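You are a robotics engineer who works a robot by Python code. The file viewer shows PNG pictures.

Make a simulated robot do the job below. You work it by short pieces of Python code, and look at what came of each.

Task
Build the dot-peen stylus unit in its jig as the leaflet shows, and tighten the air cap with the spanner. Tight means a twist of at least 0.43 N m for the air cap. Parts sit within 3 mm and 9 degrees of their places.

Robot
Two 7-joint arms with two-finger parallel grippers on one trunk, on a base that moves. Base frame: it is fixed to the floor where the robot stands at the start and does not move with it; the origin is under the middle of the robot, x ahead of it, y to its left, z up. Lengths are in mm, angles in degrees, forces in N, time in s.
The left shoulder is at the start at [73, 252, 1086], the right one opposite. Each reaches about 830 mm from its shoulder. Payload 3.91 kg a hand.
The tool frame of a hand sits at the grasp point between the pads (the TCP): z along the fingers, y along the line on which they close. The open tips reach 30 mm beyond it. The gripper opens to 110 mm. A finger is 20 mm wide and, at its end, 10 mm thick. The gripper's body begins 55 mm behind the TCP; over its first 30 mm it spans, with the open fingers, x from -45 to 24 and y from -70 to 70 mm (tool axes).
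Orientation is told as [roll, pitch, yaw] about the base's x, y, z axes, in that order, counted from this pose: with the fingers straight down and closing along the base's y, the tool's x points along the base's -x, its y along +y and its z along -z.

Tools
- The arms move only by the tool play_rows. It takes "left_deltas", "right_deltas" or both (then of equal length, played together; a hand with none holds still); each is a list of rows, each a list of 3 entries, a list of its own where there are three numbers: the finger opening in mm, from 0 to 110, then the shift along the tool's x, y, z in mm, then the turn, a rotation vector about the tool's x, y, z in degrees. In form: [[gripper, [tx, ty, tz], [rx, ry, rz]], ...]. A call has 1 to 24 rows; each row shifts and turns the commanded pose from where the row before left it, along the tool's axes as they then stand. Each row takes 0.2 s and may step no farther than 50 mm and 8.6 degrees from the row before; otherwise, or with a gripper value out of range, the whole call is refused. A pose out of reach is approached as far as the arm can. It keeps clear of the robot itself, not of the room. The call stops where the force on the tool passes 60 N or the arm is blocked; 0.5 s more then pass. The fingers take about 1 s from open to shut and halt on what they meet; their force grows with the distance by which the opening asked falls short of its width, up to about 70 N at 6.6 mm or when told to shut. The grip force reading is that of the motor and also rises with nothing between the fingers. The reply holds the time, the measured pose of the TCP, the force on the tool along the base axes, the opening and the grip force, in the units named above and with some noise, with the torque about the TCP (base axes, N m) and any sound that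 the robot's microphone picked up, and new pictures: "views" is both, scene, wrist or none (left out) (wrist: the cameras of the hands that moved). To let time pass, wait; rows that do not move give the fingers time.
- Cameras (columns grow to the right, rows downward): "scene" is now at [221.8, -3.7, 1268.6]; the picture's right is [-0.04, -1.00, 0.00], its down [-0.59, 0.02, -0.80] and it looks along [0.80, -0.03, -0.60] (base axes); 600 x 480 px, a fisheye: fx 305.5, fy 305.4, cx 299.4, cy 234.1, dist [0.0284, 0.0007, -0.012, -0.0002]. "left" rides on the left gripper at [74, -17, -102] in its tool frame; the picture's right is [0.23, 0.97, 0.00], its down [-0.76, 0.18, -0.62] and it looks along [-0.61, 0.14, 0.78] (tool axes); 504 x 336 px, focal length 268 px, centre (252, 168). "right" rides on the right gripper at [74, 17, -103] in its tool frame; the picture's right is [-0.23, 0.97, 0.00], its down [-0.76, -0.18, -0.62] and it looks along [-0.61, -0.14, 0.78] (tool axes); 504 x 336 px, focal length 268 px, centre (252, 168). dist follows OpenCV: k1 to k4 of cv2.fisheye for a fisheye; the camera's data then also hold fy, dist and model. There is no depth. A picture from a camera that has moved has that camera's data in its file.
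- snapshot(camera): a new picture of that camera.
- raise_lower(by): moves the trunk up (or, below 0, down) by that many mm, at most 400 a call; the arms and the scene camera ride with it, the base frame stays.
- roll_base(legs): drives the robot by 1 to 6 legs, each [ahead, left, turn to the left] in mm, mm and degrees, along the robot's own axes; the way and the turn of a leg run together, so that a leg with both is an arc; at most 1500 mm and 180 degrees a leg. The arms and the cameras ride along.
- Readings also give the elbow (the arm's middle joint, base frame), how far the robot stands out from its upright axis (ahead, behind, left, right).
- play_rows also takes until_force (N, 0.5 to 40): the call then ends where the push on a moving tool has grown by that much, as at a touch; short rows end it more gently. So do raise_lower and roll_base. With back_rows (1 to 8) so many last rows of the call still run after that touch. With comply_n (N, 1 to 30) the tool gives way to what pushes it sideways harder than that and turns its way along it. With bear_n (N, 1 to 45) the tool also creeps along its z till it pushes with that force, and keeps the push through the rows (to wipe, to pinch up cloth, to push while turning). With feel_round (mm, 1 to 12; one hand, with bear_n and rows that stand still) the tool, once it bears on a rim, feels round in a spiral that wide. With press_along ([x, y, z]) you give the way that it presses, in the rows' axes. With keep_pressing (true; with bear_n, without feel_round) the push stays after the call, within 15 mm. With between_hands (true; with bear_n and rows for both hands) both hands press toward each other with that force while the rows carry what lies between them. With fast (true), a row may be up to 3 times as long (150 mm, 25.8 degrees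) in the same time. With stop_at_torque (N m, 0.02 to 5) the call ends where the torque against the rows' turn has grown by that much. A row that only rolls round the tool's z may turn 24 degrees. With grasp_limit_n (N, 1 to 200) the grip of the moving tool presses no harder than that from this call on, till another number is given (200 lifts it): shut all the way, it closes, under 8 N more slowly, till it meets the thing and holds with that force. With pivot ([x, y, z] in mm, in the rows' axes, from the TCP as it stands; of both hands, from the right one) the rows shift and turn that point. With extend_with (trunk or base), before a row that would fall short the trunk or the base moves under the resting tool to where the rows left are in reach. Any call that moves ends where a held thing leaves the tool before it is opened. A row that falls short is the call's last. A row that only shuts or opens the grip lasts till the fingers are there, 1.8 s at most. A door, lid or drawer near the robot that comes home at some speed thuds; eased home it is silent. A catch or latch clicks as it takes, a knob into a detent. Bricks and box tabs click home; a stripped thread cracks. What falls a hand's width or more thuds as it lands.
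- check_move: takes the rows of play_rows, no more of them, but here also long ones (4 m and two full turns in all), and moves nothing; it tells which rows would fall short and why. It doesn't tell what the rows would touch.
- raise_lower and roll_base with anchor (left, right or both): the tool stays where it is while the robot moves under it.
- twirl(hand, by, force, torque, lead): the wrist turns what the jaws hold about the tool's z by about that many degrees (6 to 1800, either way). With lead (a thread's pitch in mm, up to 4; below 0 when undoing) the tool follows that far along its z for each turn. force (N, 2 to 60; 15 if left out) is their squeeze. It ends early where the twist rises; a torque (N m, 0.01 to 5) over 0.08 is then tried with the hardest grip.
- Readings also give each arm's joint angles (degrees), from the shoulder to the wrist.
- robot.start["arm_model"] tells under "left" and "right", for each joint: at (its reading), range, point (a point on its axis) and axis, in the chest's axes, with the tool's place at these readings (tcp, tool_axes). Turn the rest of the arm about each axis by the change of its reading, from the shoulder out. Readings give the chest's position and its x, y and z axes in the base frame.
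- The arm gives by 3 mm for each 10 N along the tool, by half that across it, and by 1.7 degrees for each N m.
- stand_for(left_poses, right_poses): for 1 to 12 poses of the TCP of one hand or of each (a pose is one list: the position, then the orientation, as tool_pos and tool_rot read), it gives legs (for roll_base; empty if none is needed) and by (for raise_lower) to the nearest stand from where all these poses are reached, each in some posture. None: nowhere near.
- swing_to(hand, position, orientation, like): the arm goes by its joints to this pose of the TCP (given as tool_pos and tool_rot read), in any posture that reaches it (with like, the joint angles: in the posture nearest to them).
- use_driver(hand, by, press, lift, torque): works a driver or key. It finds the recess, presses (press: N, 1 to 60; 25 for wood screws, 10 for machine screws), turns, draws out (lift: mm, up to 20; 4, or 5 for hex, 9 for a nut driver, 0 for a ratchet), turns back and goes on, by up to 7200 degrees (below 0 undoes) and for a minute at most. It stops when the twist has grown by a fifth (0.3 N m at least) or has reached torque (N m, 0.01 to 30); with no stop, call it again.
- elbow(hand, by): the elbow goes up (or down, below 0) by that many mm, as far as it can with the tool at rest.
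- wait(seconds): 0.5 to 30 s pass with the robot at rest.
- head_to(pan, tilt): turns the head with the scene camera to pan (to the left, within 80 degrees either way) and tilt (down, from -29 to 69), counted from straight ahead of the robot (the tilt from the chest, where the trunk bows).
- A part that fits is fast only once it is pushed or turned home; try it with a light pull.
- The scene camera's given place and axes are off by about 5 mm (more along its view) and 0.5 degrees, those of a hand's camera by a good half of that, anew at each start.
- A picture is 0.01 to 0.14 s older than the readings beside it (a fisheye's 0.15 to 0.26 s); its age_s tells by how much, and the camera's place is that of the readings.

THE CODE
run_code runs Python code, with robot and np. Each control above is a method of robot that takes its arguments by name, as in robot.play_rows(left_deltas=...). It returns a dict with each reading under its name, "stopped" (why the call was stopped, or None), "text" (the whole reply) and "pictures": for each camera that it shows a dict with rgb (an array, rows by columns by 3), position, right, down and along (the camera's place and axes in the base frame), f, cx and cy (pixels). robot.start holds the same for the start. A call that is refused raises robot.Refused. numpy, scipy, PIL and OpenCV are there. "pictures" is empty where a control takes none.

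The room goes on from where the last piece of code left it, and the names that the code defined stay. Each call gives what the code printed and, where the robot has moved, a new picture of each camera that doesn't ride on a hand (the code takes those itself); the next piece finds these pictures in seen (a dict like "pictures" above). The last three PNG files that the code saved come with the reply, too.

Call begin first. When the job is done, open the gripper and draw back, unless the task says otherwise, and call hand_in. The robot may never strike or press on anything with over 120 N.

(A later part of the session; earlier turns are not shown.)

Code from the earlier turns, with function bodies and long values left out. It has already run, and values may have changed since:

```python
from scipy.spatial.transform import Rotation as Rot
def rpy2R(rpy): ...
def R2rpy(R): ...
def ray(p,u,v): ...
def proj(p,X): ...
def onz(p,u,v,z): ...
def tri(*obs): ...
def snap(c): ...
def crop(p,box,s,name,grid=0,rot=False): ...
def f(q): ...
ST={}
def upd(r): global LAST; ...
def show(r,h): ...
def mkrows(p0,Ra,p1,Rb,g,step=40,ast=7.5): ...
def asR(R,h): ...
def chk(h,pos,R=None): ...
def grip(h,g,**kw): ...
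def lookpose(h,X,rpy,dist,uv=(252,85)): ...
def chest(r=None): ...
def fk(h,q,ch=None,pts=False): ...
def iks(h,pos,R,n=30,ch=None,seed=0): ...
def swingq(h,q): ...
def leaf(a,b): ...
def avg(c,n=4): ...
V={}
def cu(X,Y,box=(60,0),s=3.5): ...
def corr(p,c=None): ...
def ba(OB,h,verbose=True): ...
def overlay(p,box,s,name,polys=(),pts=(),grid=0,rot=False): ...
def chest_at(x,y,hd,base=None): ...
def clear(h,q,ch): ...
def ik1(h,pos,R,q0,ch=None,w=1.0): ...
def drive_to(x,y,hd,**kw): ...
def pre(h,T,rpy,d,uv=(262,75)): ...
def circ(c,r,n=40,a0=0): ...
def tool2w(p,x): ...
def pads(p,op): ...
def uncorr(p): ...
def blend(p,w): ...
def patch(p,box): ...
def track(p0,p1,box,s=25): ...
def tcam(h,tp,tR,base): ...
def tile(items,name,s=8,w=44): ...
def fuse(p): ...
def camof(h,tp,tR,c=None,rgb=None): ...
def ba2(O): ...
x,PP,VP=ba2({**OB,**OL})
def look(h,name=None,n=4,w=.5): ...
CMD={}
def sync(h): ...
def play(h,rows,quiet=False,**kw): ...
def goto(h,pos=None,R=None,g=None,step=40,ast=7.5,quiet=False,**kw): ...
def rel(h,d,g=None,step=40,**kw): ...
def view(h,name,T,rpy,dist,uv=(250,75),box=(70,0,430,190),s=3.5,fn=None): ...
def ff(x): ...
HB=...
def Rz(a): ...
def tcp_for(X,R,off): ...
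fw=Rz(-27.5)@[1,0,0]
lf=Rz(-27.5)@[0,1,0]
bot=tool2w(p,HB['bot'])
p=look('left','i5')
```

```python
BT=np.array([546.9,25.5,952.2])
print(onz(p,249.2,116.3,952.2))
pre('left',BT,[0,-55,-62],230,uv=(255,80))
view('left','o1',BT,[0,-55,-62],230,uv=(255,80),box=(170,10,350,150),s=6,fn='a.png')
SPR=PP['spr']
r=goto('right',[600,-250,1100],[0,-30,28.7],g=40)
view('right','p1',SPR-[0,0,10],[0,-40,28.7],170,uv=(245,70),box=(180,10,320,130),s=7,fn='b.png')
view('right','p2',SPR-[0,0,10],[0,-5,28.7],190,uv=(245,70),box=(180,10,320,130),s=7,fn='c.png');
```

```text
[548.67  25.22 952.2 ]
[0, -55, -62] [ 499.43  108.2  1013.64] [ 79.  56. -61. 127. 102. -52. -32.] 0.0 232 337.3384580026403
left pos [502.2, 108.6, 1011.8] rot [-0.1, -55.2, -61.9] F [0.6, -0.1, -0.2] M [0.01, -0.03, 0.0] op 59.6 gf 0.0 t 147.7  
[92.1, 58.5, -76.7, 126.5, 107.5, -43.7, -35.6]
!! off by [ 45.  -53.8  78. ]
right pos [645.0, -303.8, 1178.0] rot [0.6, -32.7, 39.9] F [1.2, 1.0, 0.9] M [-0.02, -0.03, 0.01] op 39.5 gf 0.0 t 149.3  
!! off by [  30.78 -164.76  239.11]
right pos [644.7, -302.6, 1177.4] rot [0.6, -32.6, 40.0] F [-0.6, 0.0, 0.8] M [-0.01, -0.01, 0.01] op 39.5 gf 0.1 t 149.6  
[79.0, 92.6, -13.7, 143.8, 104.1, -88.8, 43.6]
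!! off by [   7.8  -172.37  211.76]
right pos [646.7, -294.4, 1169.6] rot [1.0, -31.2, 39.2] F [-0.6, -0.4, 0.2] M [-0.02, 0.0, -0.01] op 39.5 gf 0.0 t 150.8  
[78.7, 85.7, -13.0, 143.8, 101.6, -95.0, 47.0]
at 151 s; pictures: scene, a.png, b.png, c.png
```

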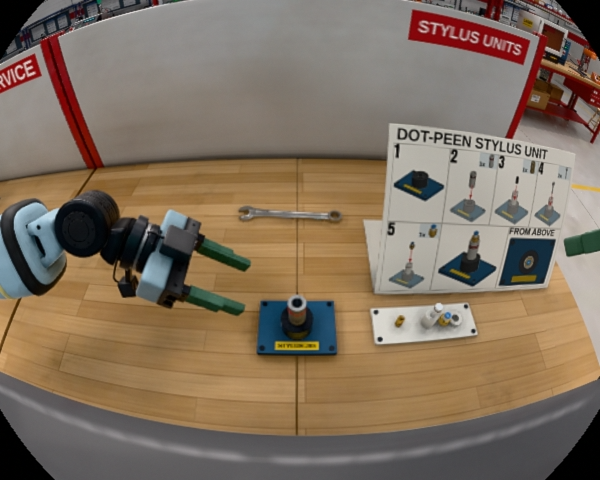

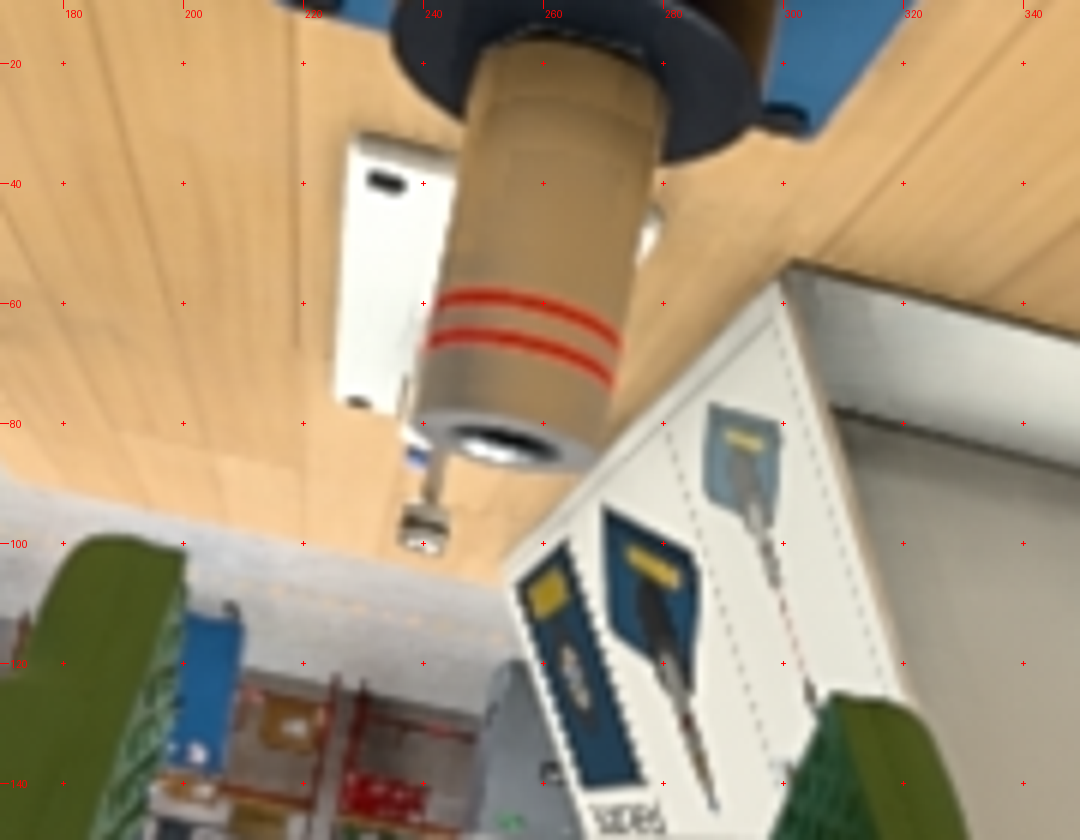

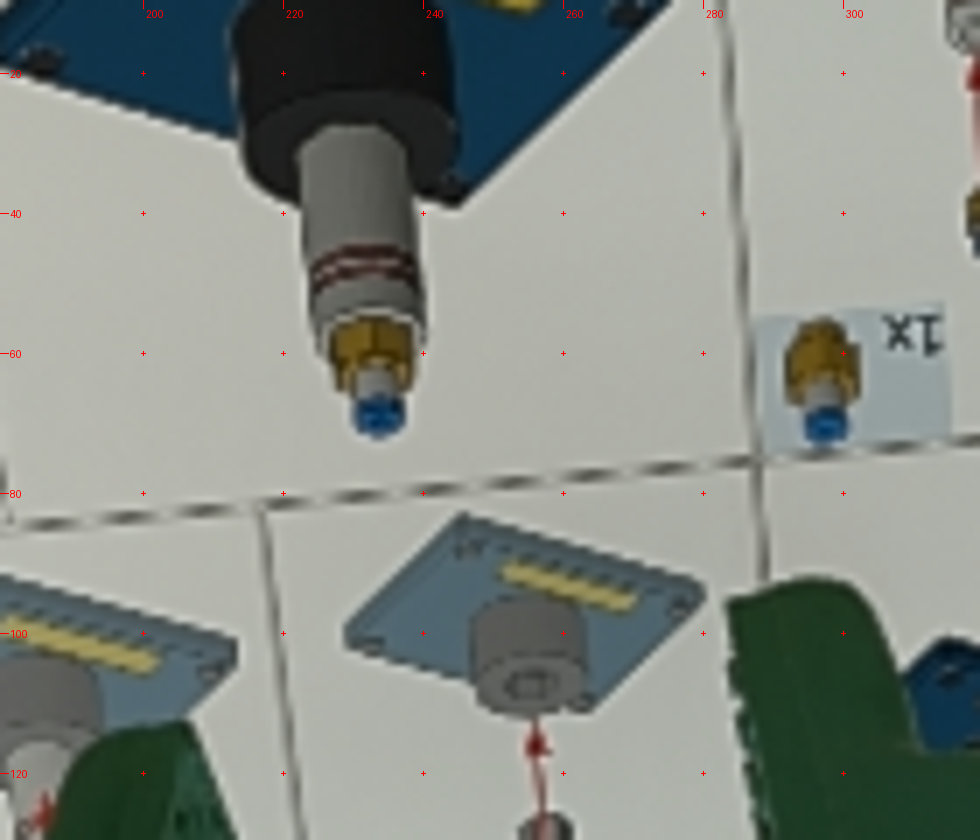

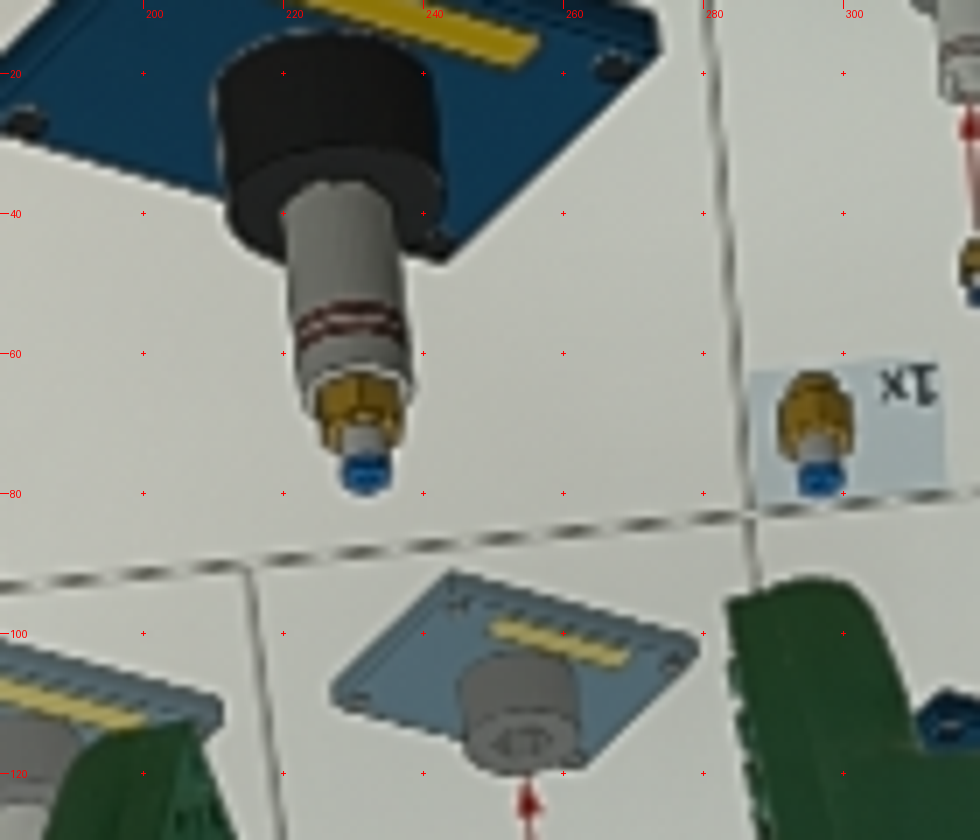

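```python
_play=play
class Short(Exception): pass
def play(h,rows,quiet=False,**kw):
    P,R=CMD[h]
    for g,d,w in rows: P=P+R@np.array(d,float);R=R@Rot.from_rotvec(w,degrees=True).as_matrix()
    r=_play(h,rows,quiet=quiet,**kw)
    if not kw.keys()-{'grasp_limit_n'} and (r['stopped'] or np.linalg.norm(P-ST[h]['p'])>5): raise Short(r['text'][-600:])
    return r
sync('right')
for X,rpy in [([660,-260,1100],[0,-10,28.7]),([640,-170,1000],[0,-5,28.7]),(lookpose('right',SPR,[0,-25,28.7],170),[0,-25,28.7]),(lookpose('right',SPR,[0,-25,80],170),[0,-25,80])]:
    q,er=ik1('right',np.array(X,float),rpy,np.array(LAST['right_joint angles']));print(X,q.round(),er,clear('right',q,chest()))
print(robot.check_move(right_deltas=mkrows(*CMD['right'],np.array([660,-260,1100.]),rpy2R([0,-10,28.7]),40))['text'])
```

```text
[660, -260, 1100] [126.  73. -80. 136. 100. -98.  63.] 0.006258537913694486 156.53049308040923
[640, -170, 1000] [118.  55. -94. 132.  88. -87.  76.] 0.004837003403529474 89.75012969366122
[ 622.97 -135.4   945.27] [106.  50. -97. 142.  53. -87.  94.] 0.009862881708585588 63.44610090799907
[ 632.69 -138.86  945.27] [ 89.  62. -76. 137.  68. -69.  22.] 0.00646892114080035 57.107702242649694
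every row is in reach
at 152 s; pictures: scene
```

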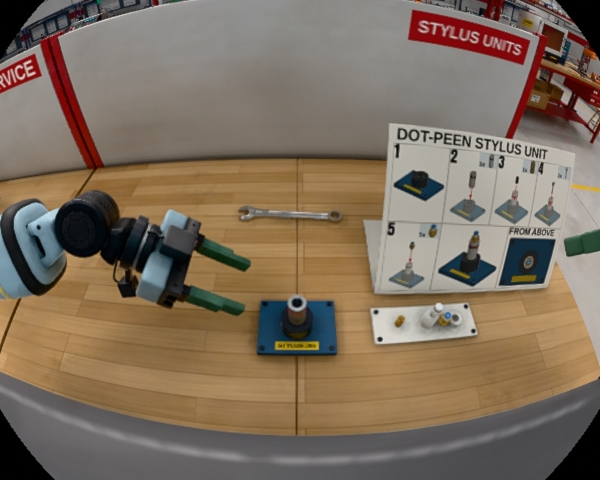

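```python
r=goto('left',CMD['left'][0]+[-20,40,40])
r=upd(robot.roll_base(legs=[[-50,0,0]]));print(r['robot x, y, heading'])
sync('left');sync('right')
r=goto('right',[640,-260,1100],[0,-10,28.7]);print(r['right_joint angles'])
r=goto('right',[625,-150,1010],[0,-5,28.7]);print(r['right_joint angles'])
view('right','p2',SPR-[0,0,10],[0,-3,28.7],190,uv=(245,70),box=(180,10,320,130),s=7,fn='b.png')
view('right','p1',SPR-[0,0,10],[0,-28,28.7],175,uv=(245,70),box=(180,10,320,130),s=7,fn='c.png');
```

```text
left pos [480.6, 147.9, 1052.5] rot [-0.1, -54.9, -61.9] F [-0.1, 0.6, -0.2] M [-0.02, 0.0, 0.02] op 59.6 gf 0.2 t 152.7  
[158.8, -179.4, 28.4]
right pos [643.2, -259.4, 1101.3] rot [0.2, -10.1, 28.6] F [-0.6, -0.3, -0.4] M [0.04, -0.01, 0.01] op 39.5 gf 0.0 t 157.1  
[95.3, 62.1, -46.4, 129.7, 92.4, -112.3, 62.9]
right pos [626.1, -149.8, 1010.5] rot [0.0, -5.1, 28.6] F [-0.6, -0.3, 0.7] M [-0.02, 0.01, -0.03] op 39.5 gf 0.1 t 158.4  
[102.6, 46.4, -72.1, 122.3, 84.1, -100.9, 73.3]
right pos [640.6, -120.7, 957.2] rot [0.1, -2.9, 28.9] F [-0.3, -0.1, 0.4] M [0.03, -0.02, 0.02] op 39.5 gf 0.0 t 159.2  
[97.9, 41.5, -75.6, 114.3, 78.3, -97.3, 69.6]
right pos [622.6, -130.9, 943.7] rot [0.2, -28.0, 28.6] F [-0.5, -0.3, 0.2] M [-0.01, 0.0, 0.03] op 39.5 gf 0.1 t 161.4  
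[94.2, 47.9, -81.5, 134.6, 48.8, -91.4, 83.2]
at 162 s; pictures: scene, b.png, c.png
```

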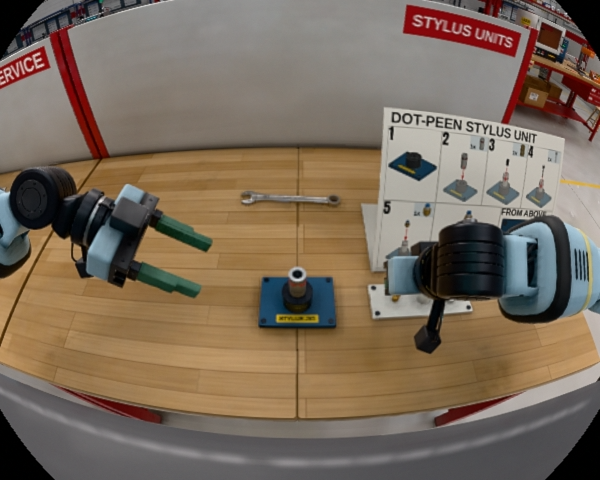

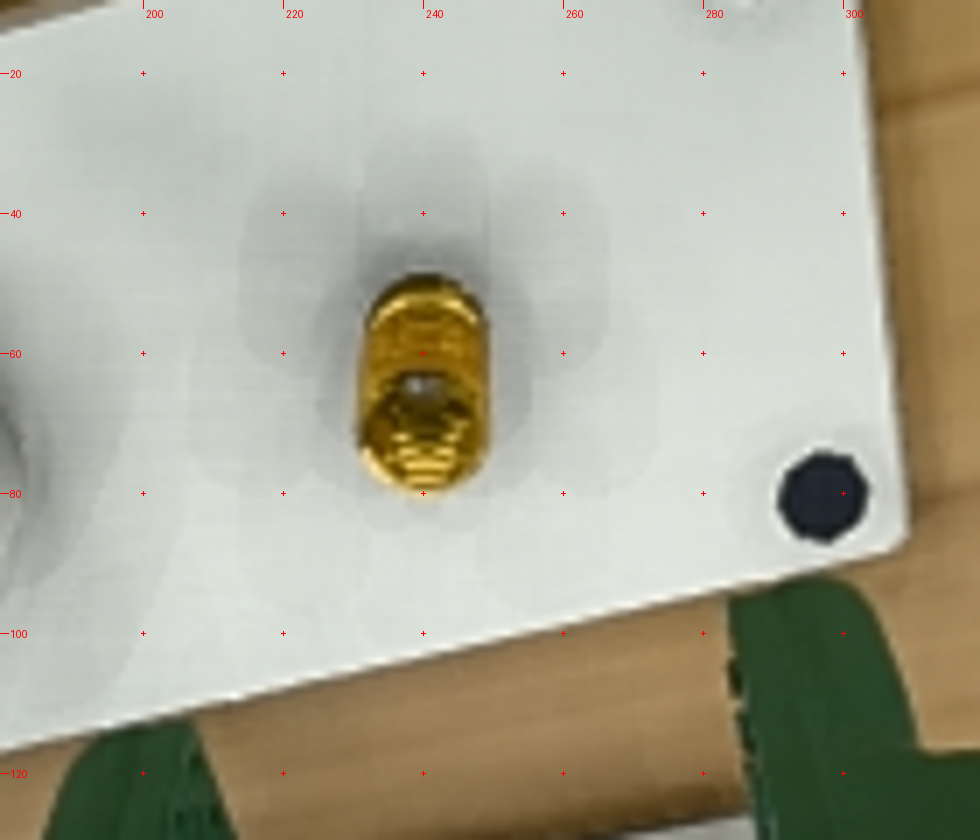

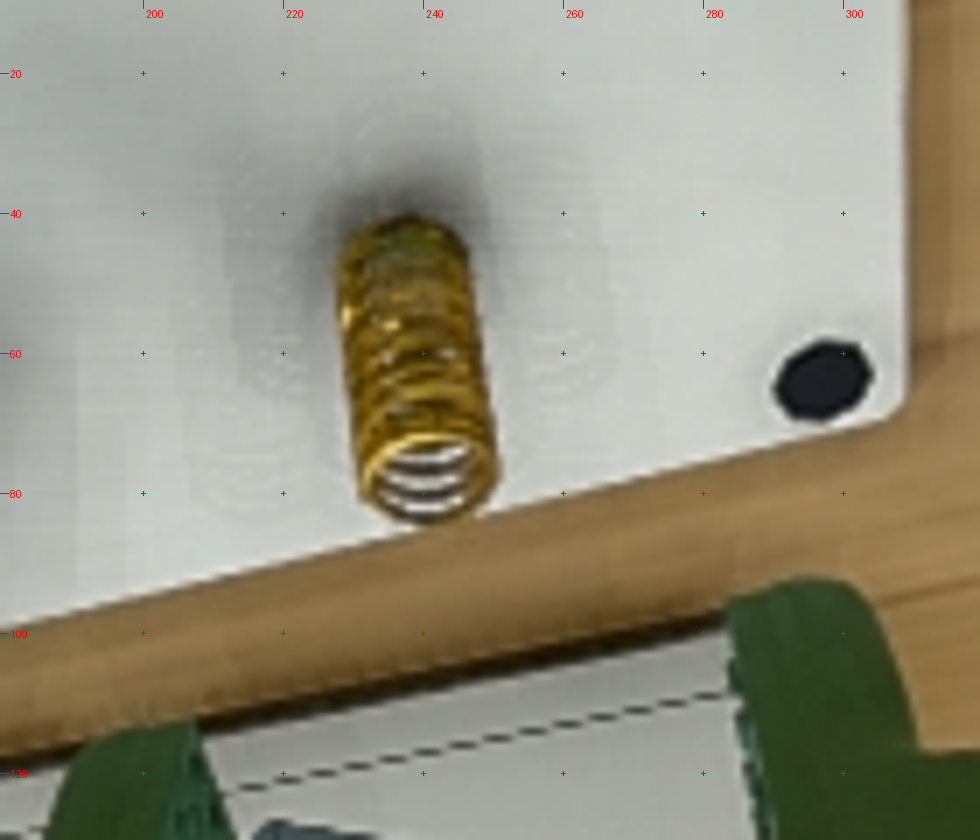

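```python
X,e_=tri((V['p2'],240.2,70.9),(V['p1'],240.8,77.7));print(X,e_,tri((V['p2'],297.1,80.5),(V['p1'],297.2,63.9)),PP['C'])
SP1=np.r_[(X[:2]+SPR[:2])/2,890.]
overlay(V['p1'],(200,20,280,100),8,'a.png',polys=[circ(X,5.75),circ([X[0],X[1],866.5],5.75)])
Rv=rpy2R([0,0,28.7])
r=goto('right',SP1+[0,0,50],Rv,g=28)
r=goto('right',SP1+[0,0,21],Rv,step=8,until_force=4)
p=look('right','p3');overlay(p,(200,70,300,150),9,'b.png',polys=[circ(SP1,5.75),circ([SP1[0],SP1[1],866.5],5.75)]+pads(p,30),grid=10);print(p['tp'],SP1)
```

```text
[ 631.34 -127.6   890.84] [0.38, 0.38] (array([636.73, -83.62, 866.87]), [0.4, 0.4]) [636.55 -83.16 866.6 ]
right pos [631.2, -128.1, 941.2] rot [0.1, 0.1, 28.8] F [-0.9, 0.0, 0.0] M [0.02, 0.01, -0.03] op 27.5 gf 0.1 t 163.2  
right pos [632.0, -126.9, 910.9] rot [0.1, 0.0, 28.7] F [-0.4, 0.2, 0.5] M [-0.01, 0.0, -0.02] op 27.5 gf 0.0 t 164.7  
[ 631.86 -126.47  911.76] [ 631.39 -127.31  890.  ]
at 165 s; pictures: scene, a.png, b.png
```

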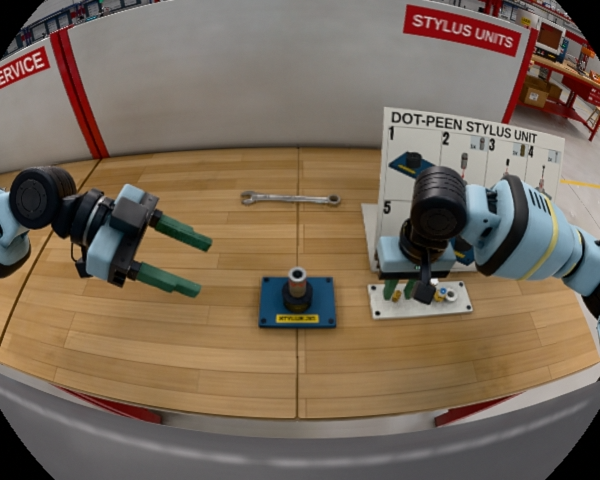

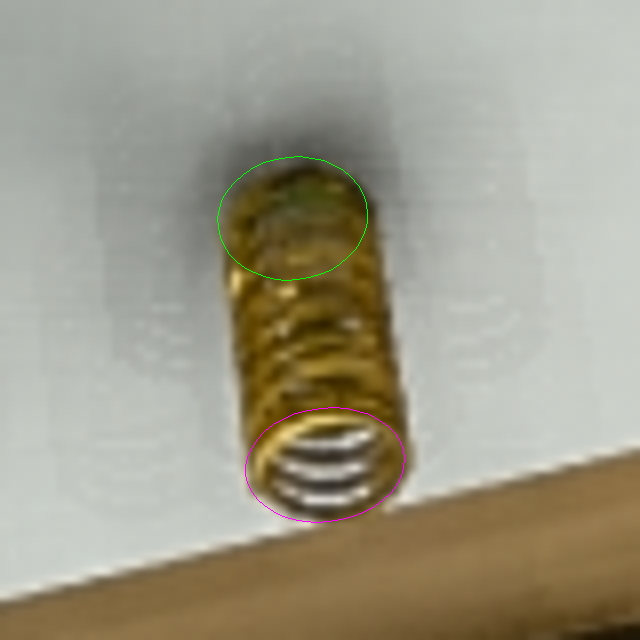

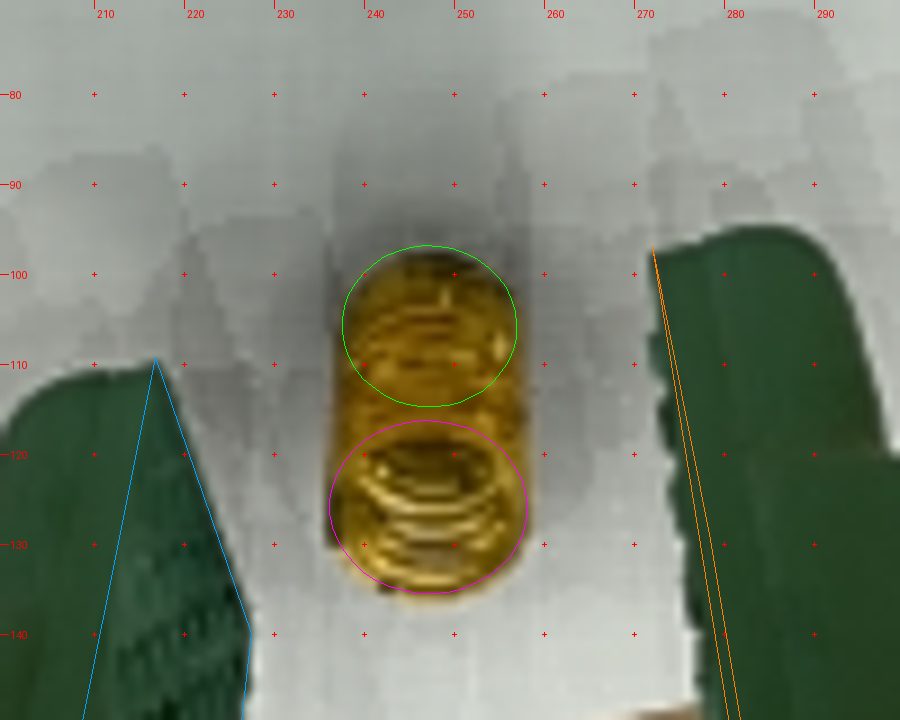

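```python
r=play('right',[[28,[0,-.5,0.5],[0,0,0]]])
r=grip('right',0,grasp_limit_n=12)
p=look('right','p4');crop(p,(200,70,300,150),9,'a.png',grid=10);Ts=(p['tp'].copy(),p['tR'].copy())
r=rel('right',[0,0,30],step=4,until_force=5)
p=look('right','p5');crop(p,(200,70,300,150),9,'b.png',grid=10)
```

```text
right pos [633.5, -127.7, 912.2] rot [0.1, 0.0, 28.7] F [-0.7, 0.0, 0.5] M [-0.01, -0.05, -0.01] op 27.5 gf 0.1 t 165.9  
right pos [633.3, -127.6, 912.4] rot [0.1, 0.0, 28.7] F [0.1, 0.6, -0.2] M [0.0, -0.01, -0.02] op 11.7 gf 16.3 t 167.2  
right pos [631.7, -127.7, 941.2] rot [0.2, -0.1, 28.7] F [0.4, 0.8, 0.7] M [-0.03, 0.01, 0.0] op 11.7 gf 17.2 t 169.7
at 170 s; pictures: scene, a.png, b.png
```

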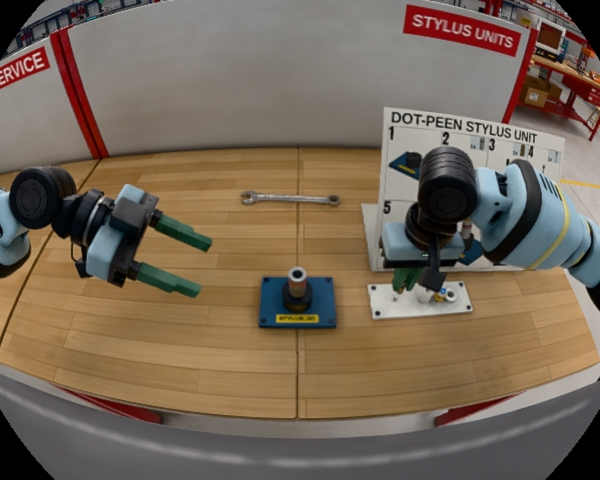

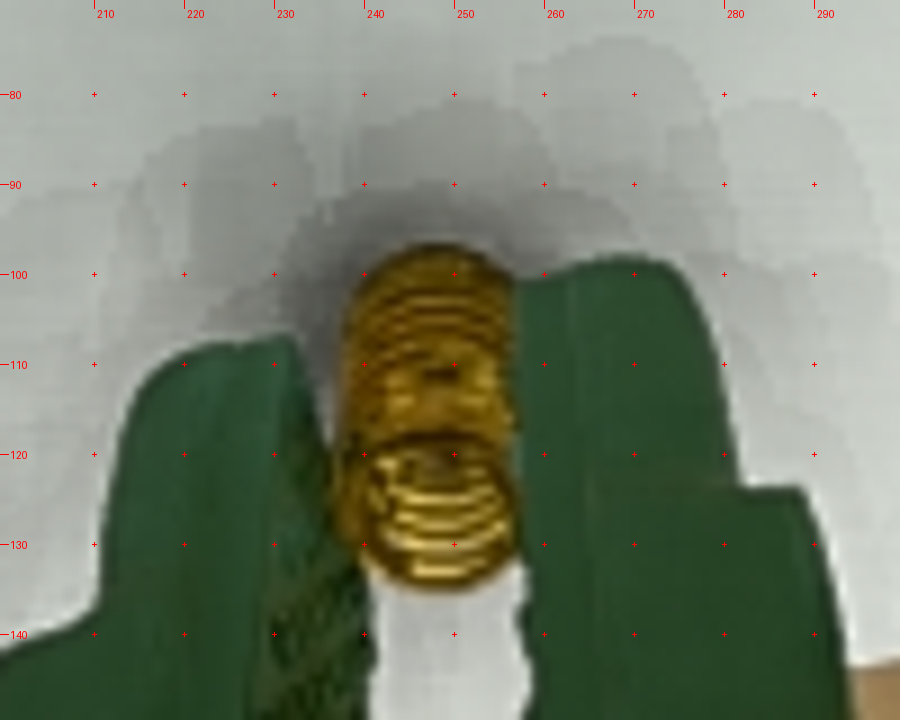

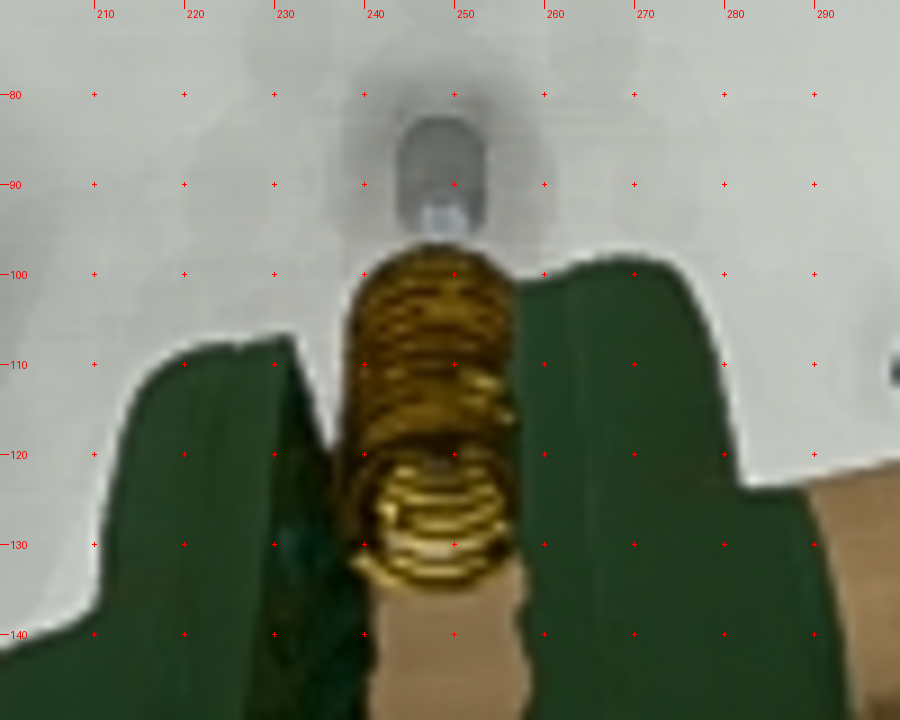

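```python
pt=camof('right',np.zeros(3),np.eye(3))
SB=onz(pt,247.8,105.2,45.3);print(SB,onz(pt,247.8,125.7,21.5))
BT=np.array([547.3,25.5,952.2])
r=goto('right',[625,-120,1040])
r=goto('right',tcp_for(BT+[0,0,45],Rv,SB),Rv)
r=goto('right',tcp_for(BT+[0,0,14],Rv,SB),Rv,step=15);print(r['right_joint angles'])
OBS=lookpose('left',BT+[0,0,5],[0,-58,-61.3],225,uv=(255,80));print(OBS)
r=goto('left',OBS+Rz(-61.3)@[-50,0,0],[0,-58,-61.3]);r=goto('left',OBS,step=15,until_force=5)
def two(box_r=(205,60,295,140),box_l=(205,30,305,130),polys=(),s=9):
    pr=look('right');pl=look('left')
    overlay(pr,box_r,s,'a.png',polys=polys(pr) if callable(polys) else polys,grid=10);overlay(pl,box_l,s,'b.png',polys=polys(pr) if callable(polys) else polys,grid=10)
    return pr,pl
pr,pl=two(polys=lambda p:[circ(BT,13),circ(BT,6.5),circ(tool2w(p,SB),5.8)])
```

```text
[ 1.23 -0.12 45.3 ] [ 1.13 -0.08 21.5 ]
right pos [624.2, -121.1, 1039.0] rot [0.2, 0.0, 28.7] F [-0.2, 0.6, -0.3] M [0.0, 0.0, 0.0] op 11.7 gf 17.2 t 171.4  
right pos [547.8, 26.1, 1041.8] rot [0.0, 0.0, 28.7] F [-0.2, -0.3, -0.1] M [-0.03, 0.0, -0.01] op 11.7 gf 17.0 t 172.8  
right pos [550.1, 27.9, 1012.2] rot [0.2, -0.1, 28.7] F [0.0, -0.9, -0.6] M [0.02, 0.0, 0.03] op 11.7 gf 17.0 t 173.7  
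[112.4, 13.6, -82.9, 98.6, 89.8, -96.9, 84.4]
[ 500.06  106.26 1012.53]
left pos [476.6, 150.6, 1012.6] rot [-0.2, -57.8, -61.1] F [-0.3, -0.4, 0.0] M [-0.02, -0.05, -0.02] op 59.6 gf 0.1 t 174.5  
left pos [499.0, 106.1, 1012.4] rot [-0.3, -58.2, -61.1] F [0.5, 0.1, 0.8] M [0.0, 0.01, 0.0] op 59.6 gf 0.1 t 176.9
at 178 s; pictures: scene, a.png, b.png
```

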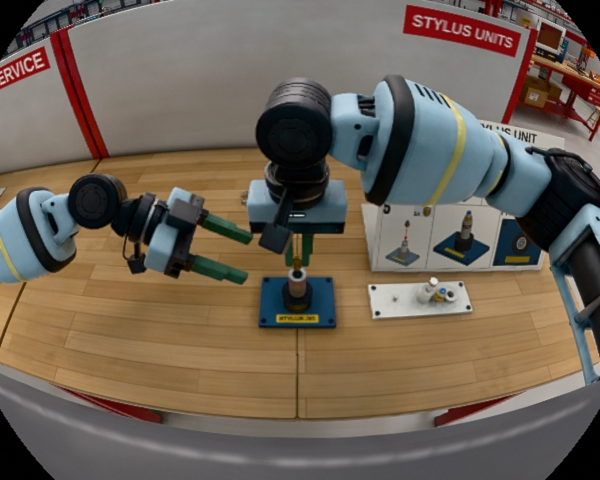

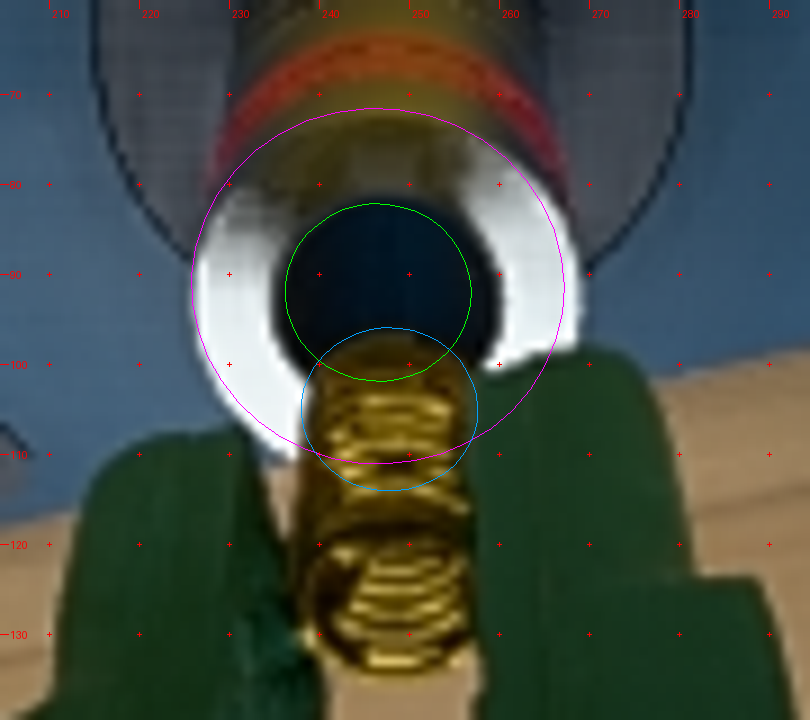

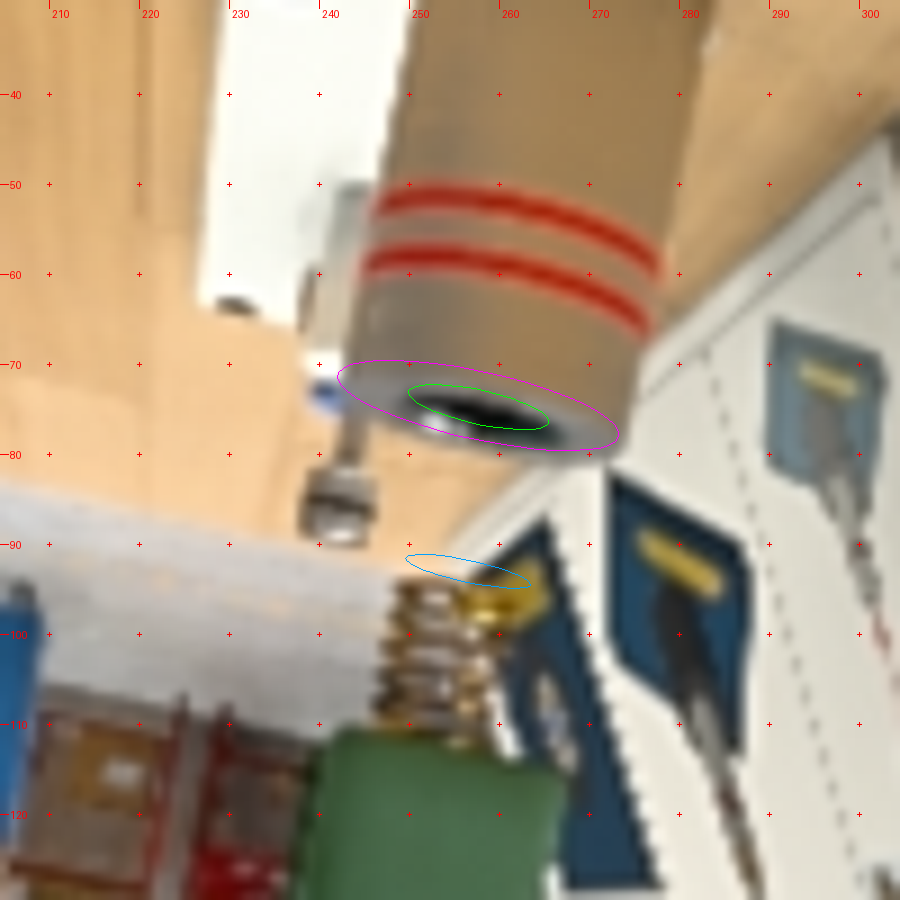

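```python
def onplane(p,u,v,X0,nrm):
    o,d=ray(p,u,v);return o+d*((np.array(X0)-o)@nrm)/(d@nrm)
NN=Rz(28.7)@[1,0,0];EE=Rz(28.7)@[0,-1,0]
def ne(X): return np.array([X@NN,X@EE,X[2]])
a=onz(pr,247.5,92.7,952.2);b=tool2w(pr,SB);print('right: bore-spring',ne(a-b),a)
a2=onplane(pl,257.6,75.5,BT,EE);b2=onplane(pl,254.3,95.5,BT,EE);print('left',ne(a2-b2),a2,b2)
d=NN*((a2-b2)@NN*.7+(a-b)@NN*.3)+EE*((a-b)@EE)
r=rel('right',d+[0,0,-11],step=4,until_force=3)
pr,pl=two(polys=lambda p:[circ(BT,13),circ(BT,8),circ(tool2w(p,SB),5.8)])
```

```text
right: bore-spring [ -1.53  -0.16 -14.43] [547.43  26.17 952.2 ]
left [ -0.56   0.   -16.15] [547.35  25.53 952.76] [547.84  25.8  968.92]
right pos [548.7, 27.0, 1001.0] rot [0.1, 0.0, 28.7] F [-0.2, -1.3, -0.7] M [-0.01, -0.03, 0.01] op 11.7 gf 17.0 t 178.9
at 180 s; pictures: scene, a.png, b.png
```

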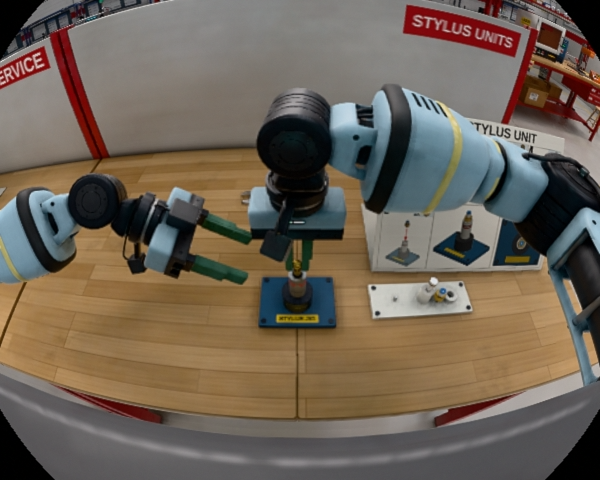

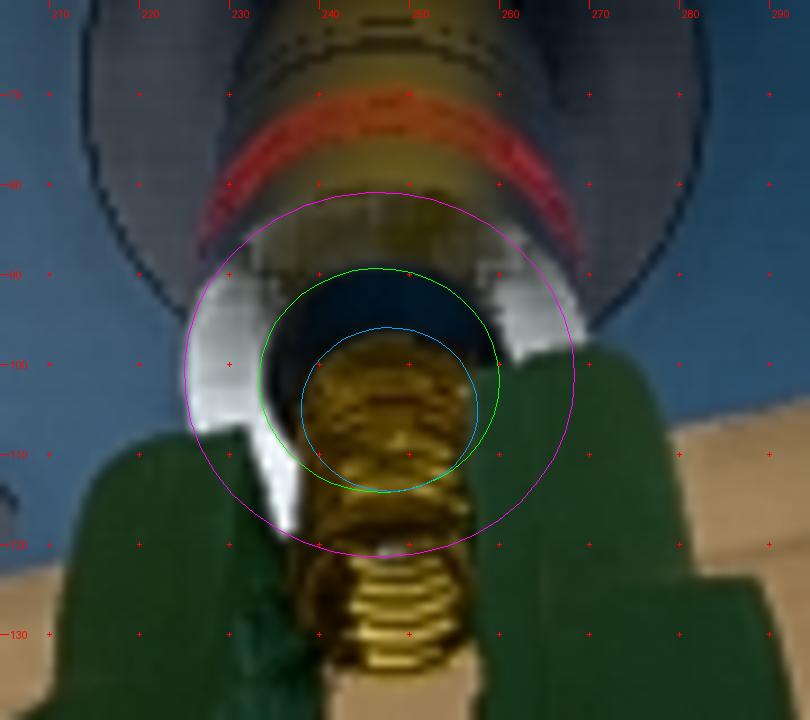

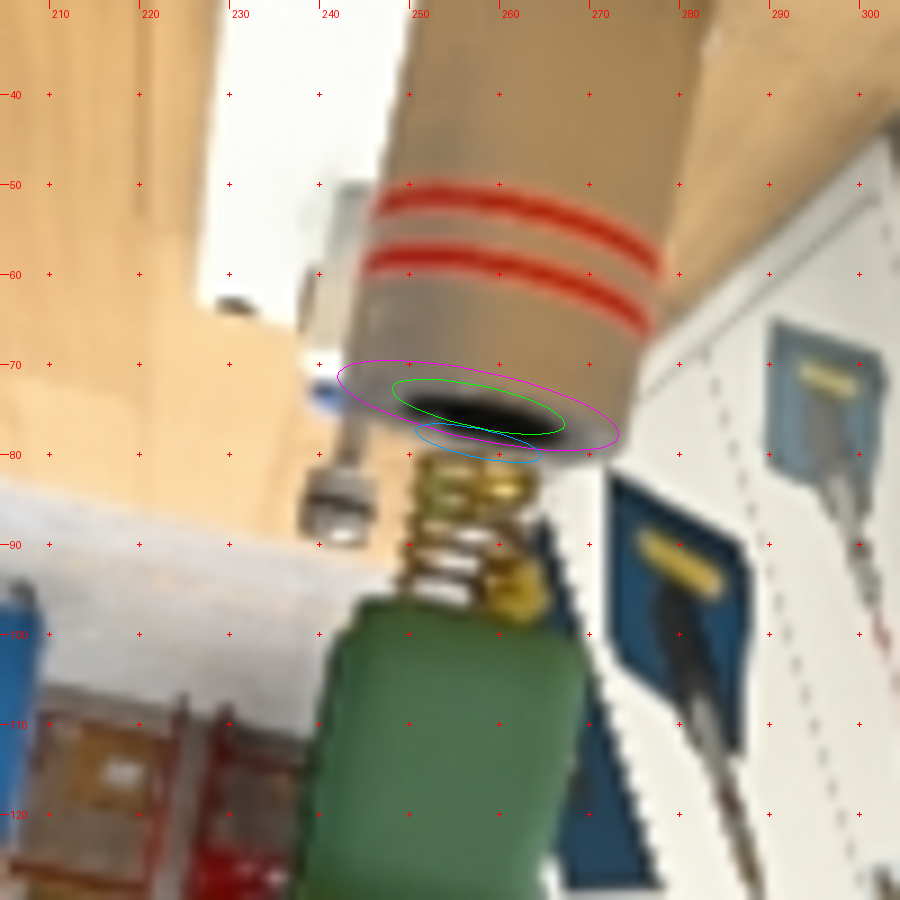

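```python
r=rel('right',[0,0,-16.5],step=1.5,until_force=3)
pr,pl=two(polys=lambda p:[circ(BT,13)]);print(pr['tp'],LAST['right_wrist_force'])
```

```text
right pos [548.3, 25.7, 983.8] rot [0.1, 0.0, 28.7] F [-0.1, -0.6, 0.2] M [0.0, -0.01, 0.02] op 11.7 gf 16.5 t 182.5  
[547.76  25.19 983.86] [0.0, 0.0, 0.0]
at 184 s; pictures: scene, a.png, b.png
```

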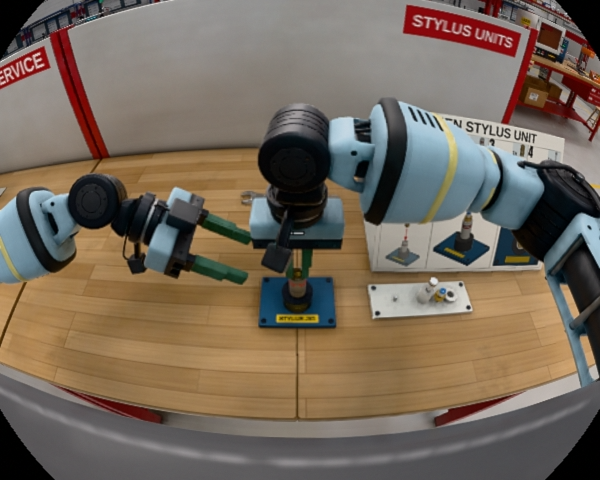

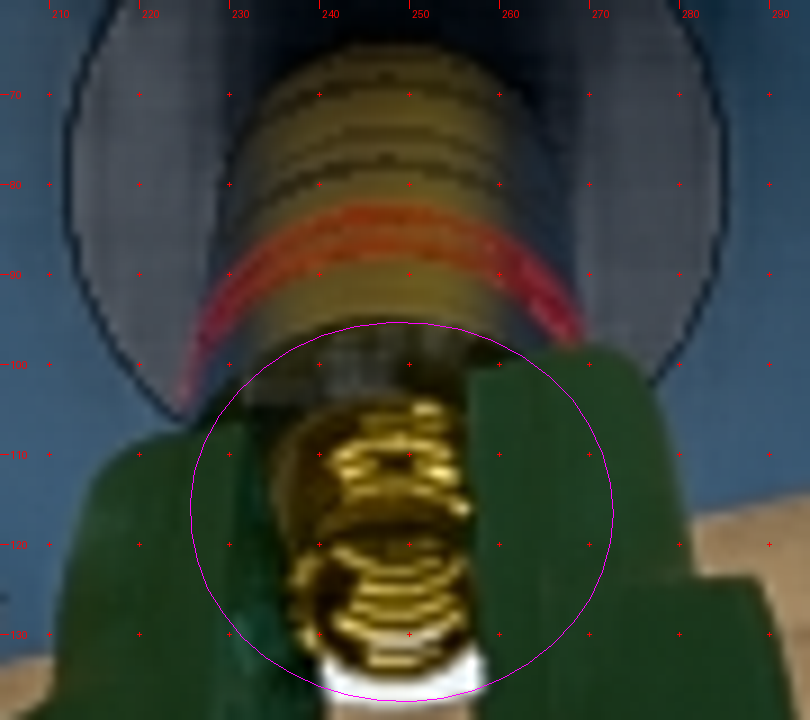

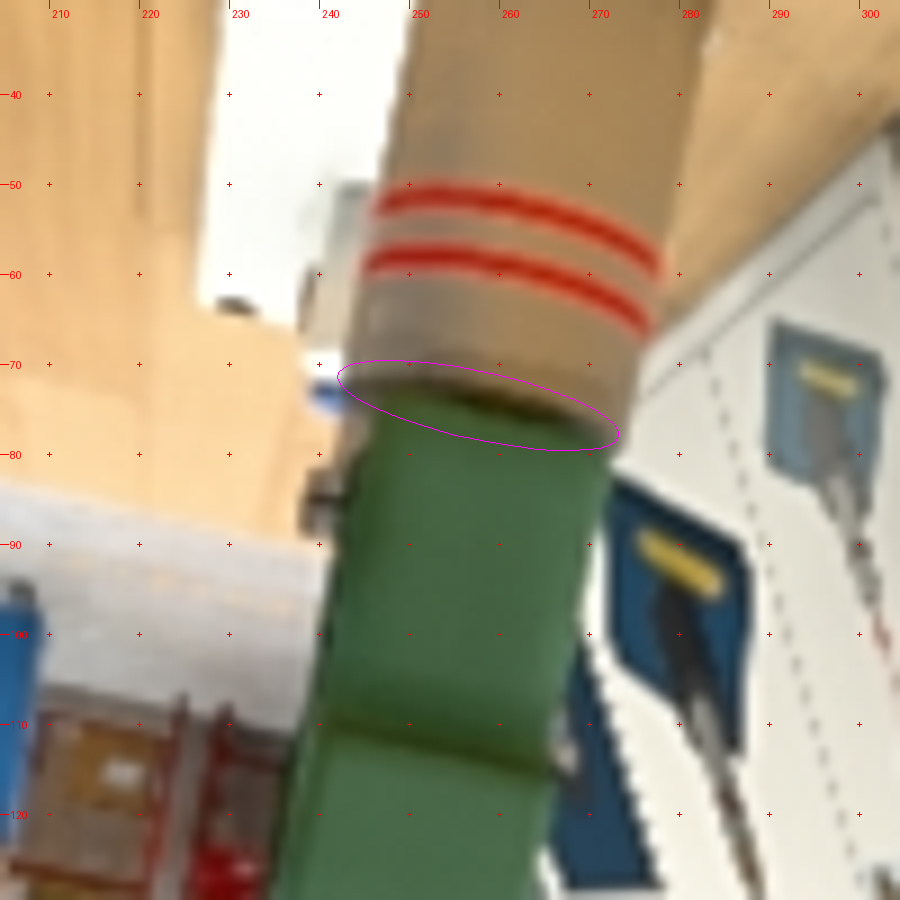

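```python
r=grip('right',22);print([l for l in r['text'].split('\n') if 'sound' in l or 'hear' in l])
p=look('right');crop(p,(205,60,295,140),9,'a.png',grid=10)
r=rel('right',[0,0,40],g=40)
p=view('right','k1',BT,[0,17,28.7],175,uv=(245,45));crop(255*(p['rgb']/255)**.55,(205,5,295,85),9,'b.png',grid=10);print(ray(p,245,45))
```

```text
right pos [548.4, 25.6, 984.1] rot [0.1, -0.1, 28.7] F [-0.5, 0.1, 0.5] M [0.0, -0.04, -0.02] op 21.6 gf 0.0 t 184.1  
[]
right pos [547.5, 26.3, 1025.4] rot [0.1, 0.0, 28.7] F [-0.3, 0.4, -0.1] M [0.03, -0.03, 0.02] op 39.9 gf 0.0 t 185.5  
right pos [594.5, 47.9, 1007.5] rot [0.3, 17.3, 28.7] F [0.6, 0.5, -0.8] M [-0.01, 0.01, -0.03] op 39.9 gf 0.0 t 186.5  
[110.3, 7.2, -81.3, 71.8, 100.4, -103.9, 66.5]
(array([ 554.11,   44.84, 1124.71]), array([-0.02, -0.09, -1.  ]))
at 187 s; pictures: scene, a.png, b.png
```

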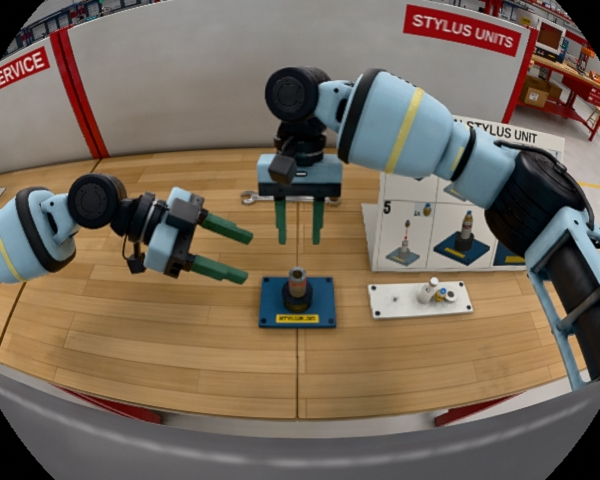

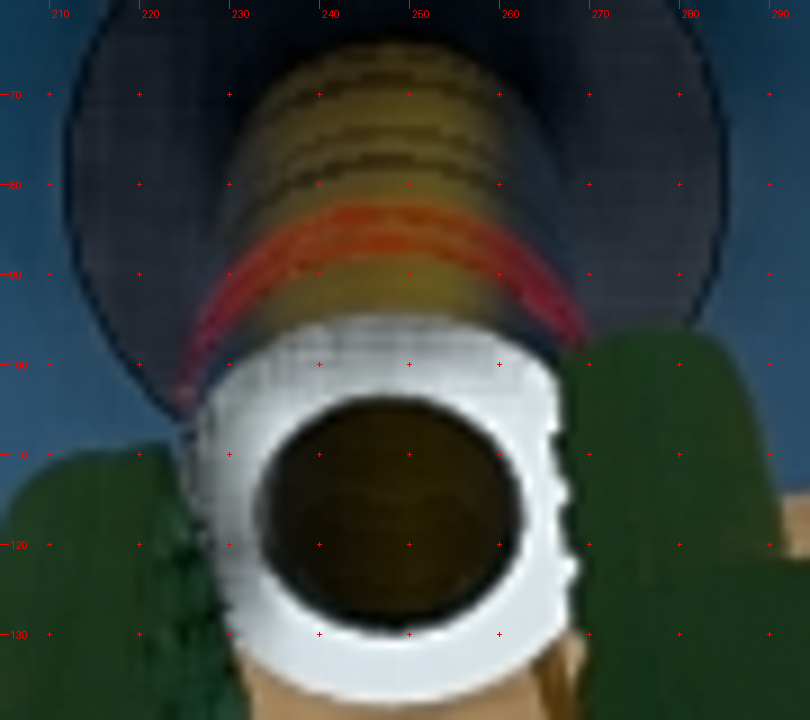

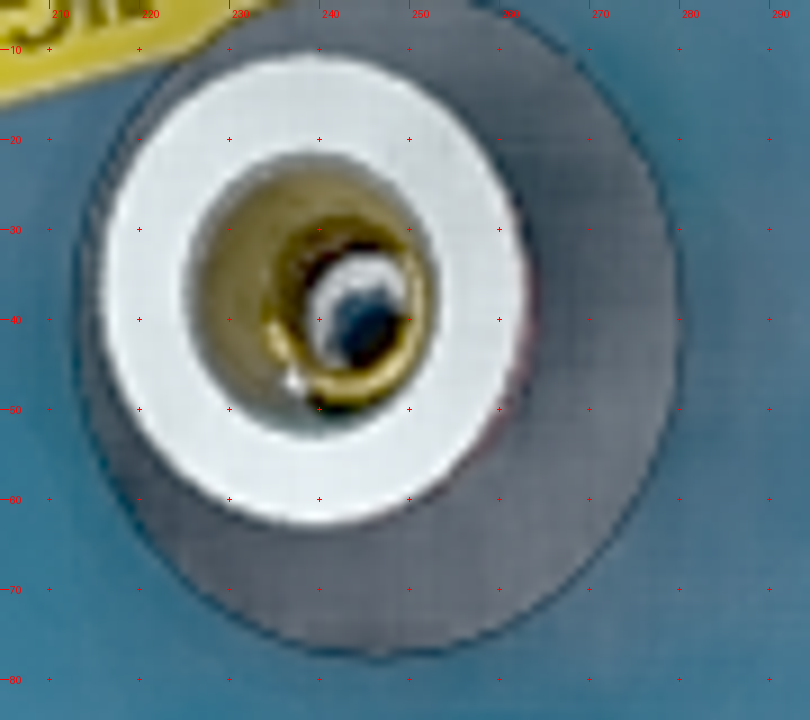

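```python
PIN=PP['pin']
r=goto('right',[600,-20,1050],[0,0,28.7]);r=goto('right',[645,-180,1030],[0,-10,28.7])
view('right','q1',PIN-[0,0,15],[0,-30,28.7],185,uv=(245,65),box=(170,0,310,130),s=7,fn='a.png')
pre('right',PIN,[0,-25,100],185,uv=(245,75))
view('right','q2',PIN-[0,0,15],[0,-28,100],185,uv=(245,65),box=(170,0,310,130),s=7,fn='b.png');
```

```text
right pos [601.2, -21.7, 1050.6] rot [0.0, -0.1, 28.7] F [0.4, -0.3, -0.3] M [0.02, 0.01, 0.01] op 39.9 gf 0.1 t 188.0  
right pos [643.7, -179.7, 1030.9] rot [-0.1, -10.0, 28.9] F [0.2, 0.1, 0.6] M [0.01, 0.01, 0.0] op 39.9 gf 0.1 t 189.4  
right pos [641.2, -186.9, 985.5] rot [0.0, -30.0, 28.7] F [0.3, 0.5, 0.0] M [0.03, 0.03, 0.0] op 39.9 gf 0.1 t 190.4  
[106.2, 60.9, -85.4, 140.4, 56.6, -85.7, 79.6]
[0, -25, 100] [ 660.16 -193.62  996.39] [ 98.  68. -71. 122.  95. -73. -19.] 0.0 80 251.81936521053336
right pos [664.2, -194.0, 984.6] rot [0.4, -28.4, 100.0] F [-0.6, -0.2, 0.5] M [-0.01, 0.03, -0.01] op 39.9 gf 0.1 t 193.2  
[103.6, 69.7, -82.3, 121.0, 97.6, -64.4, -23.4]
at 194 s; pictures: scene, a.png, b.png
```

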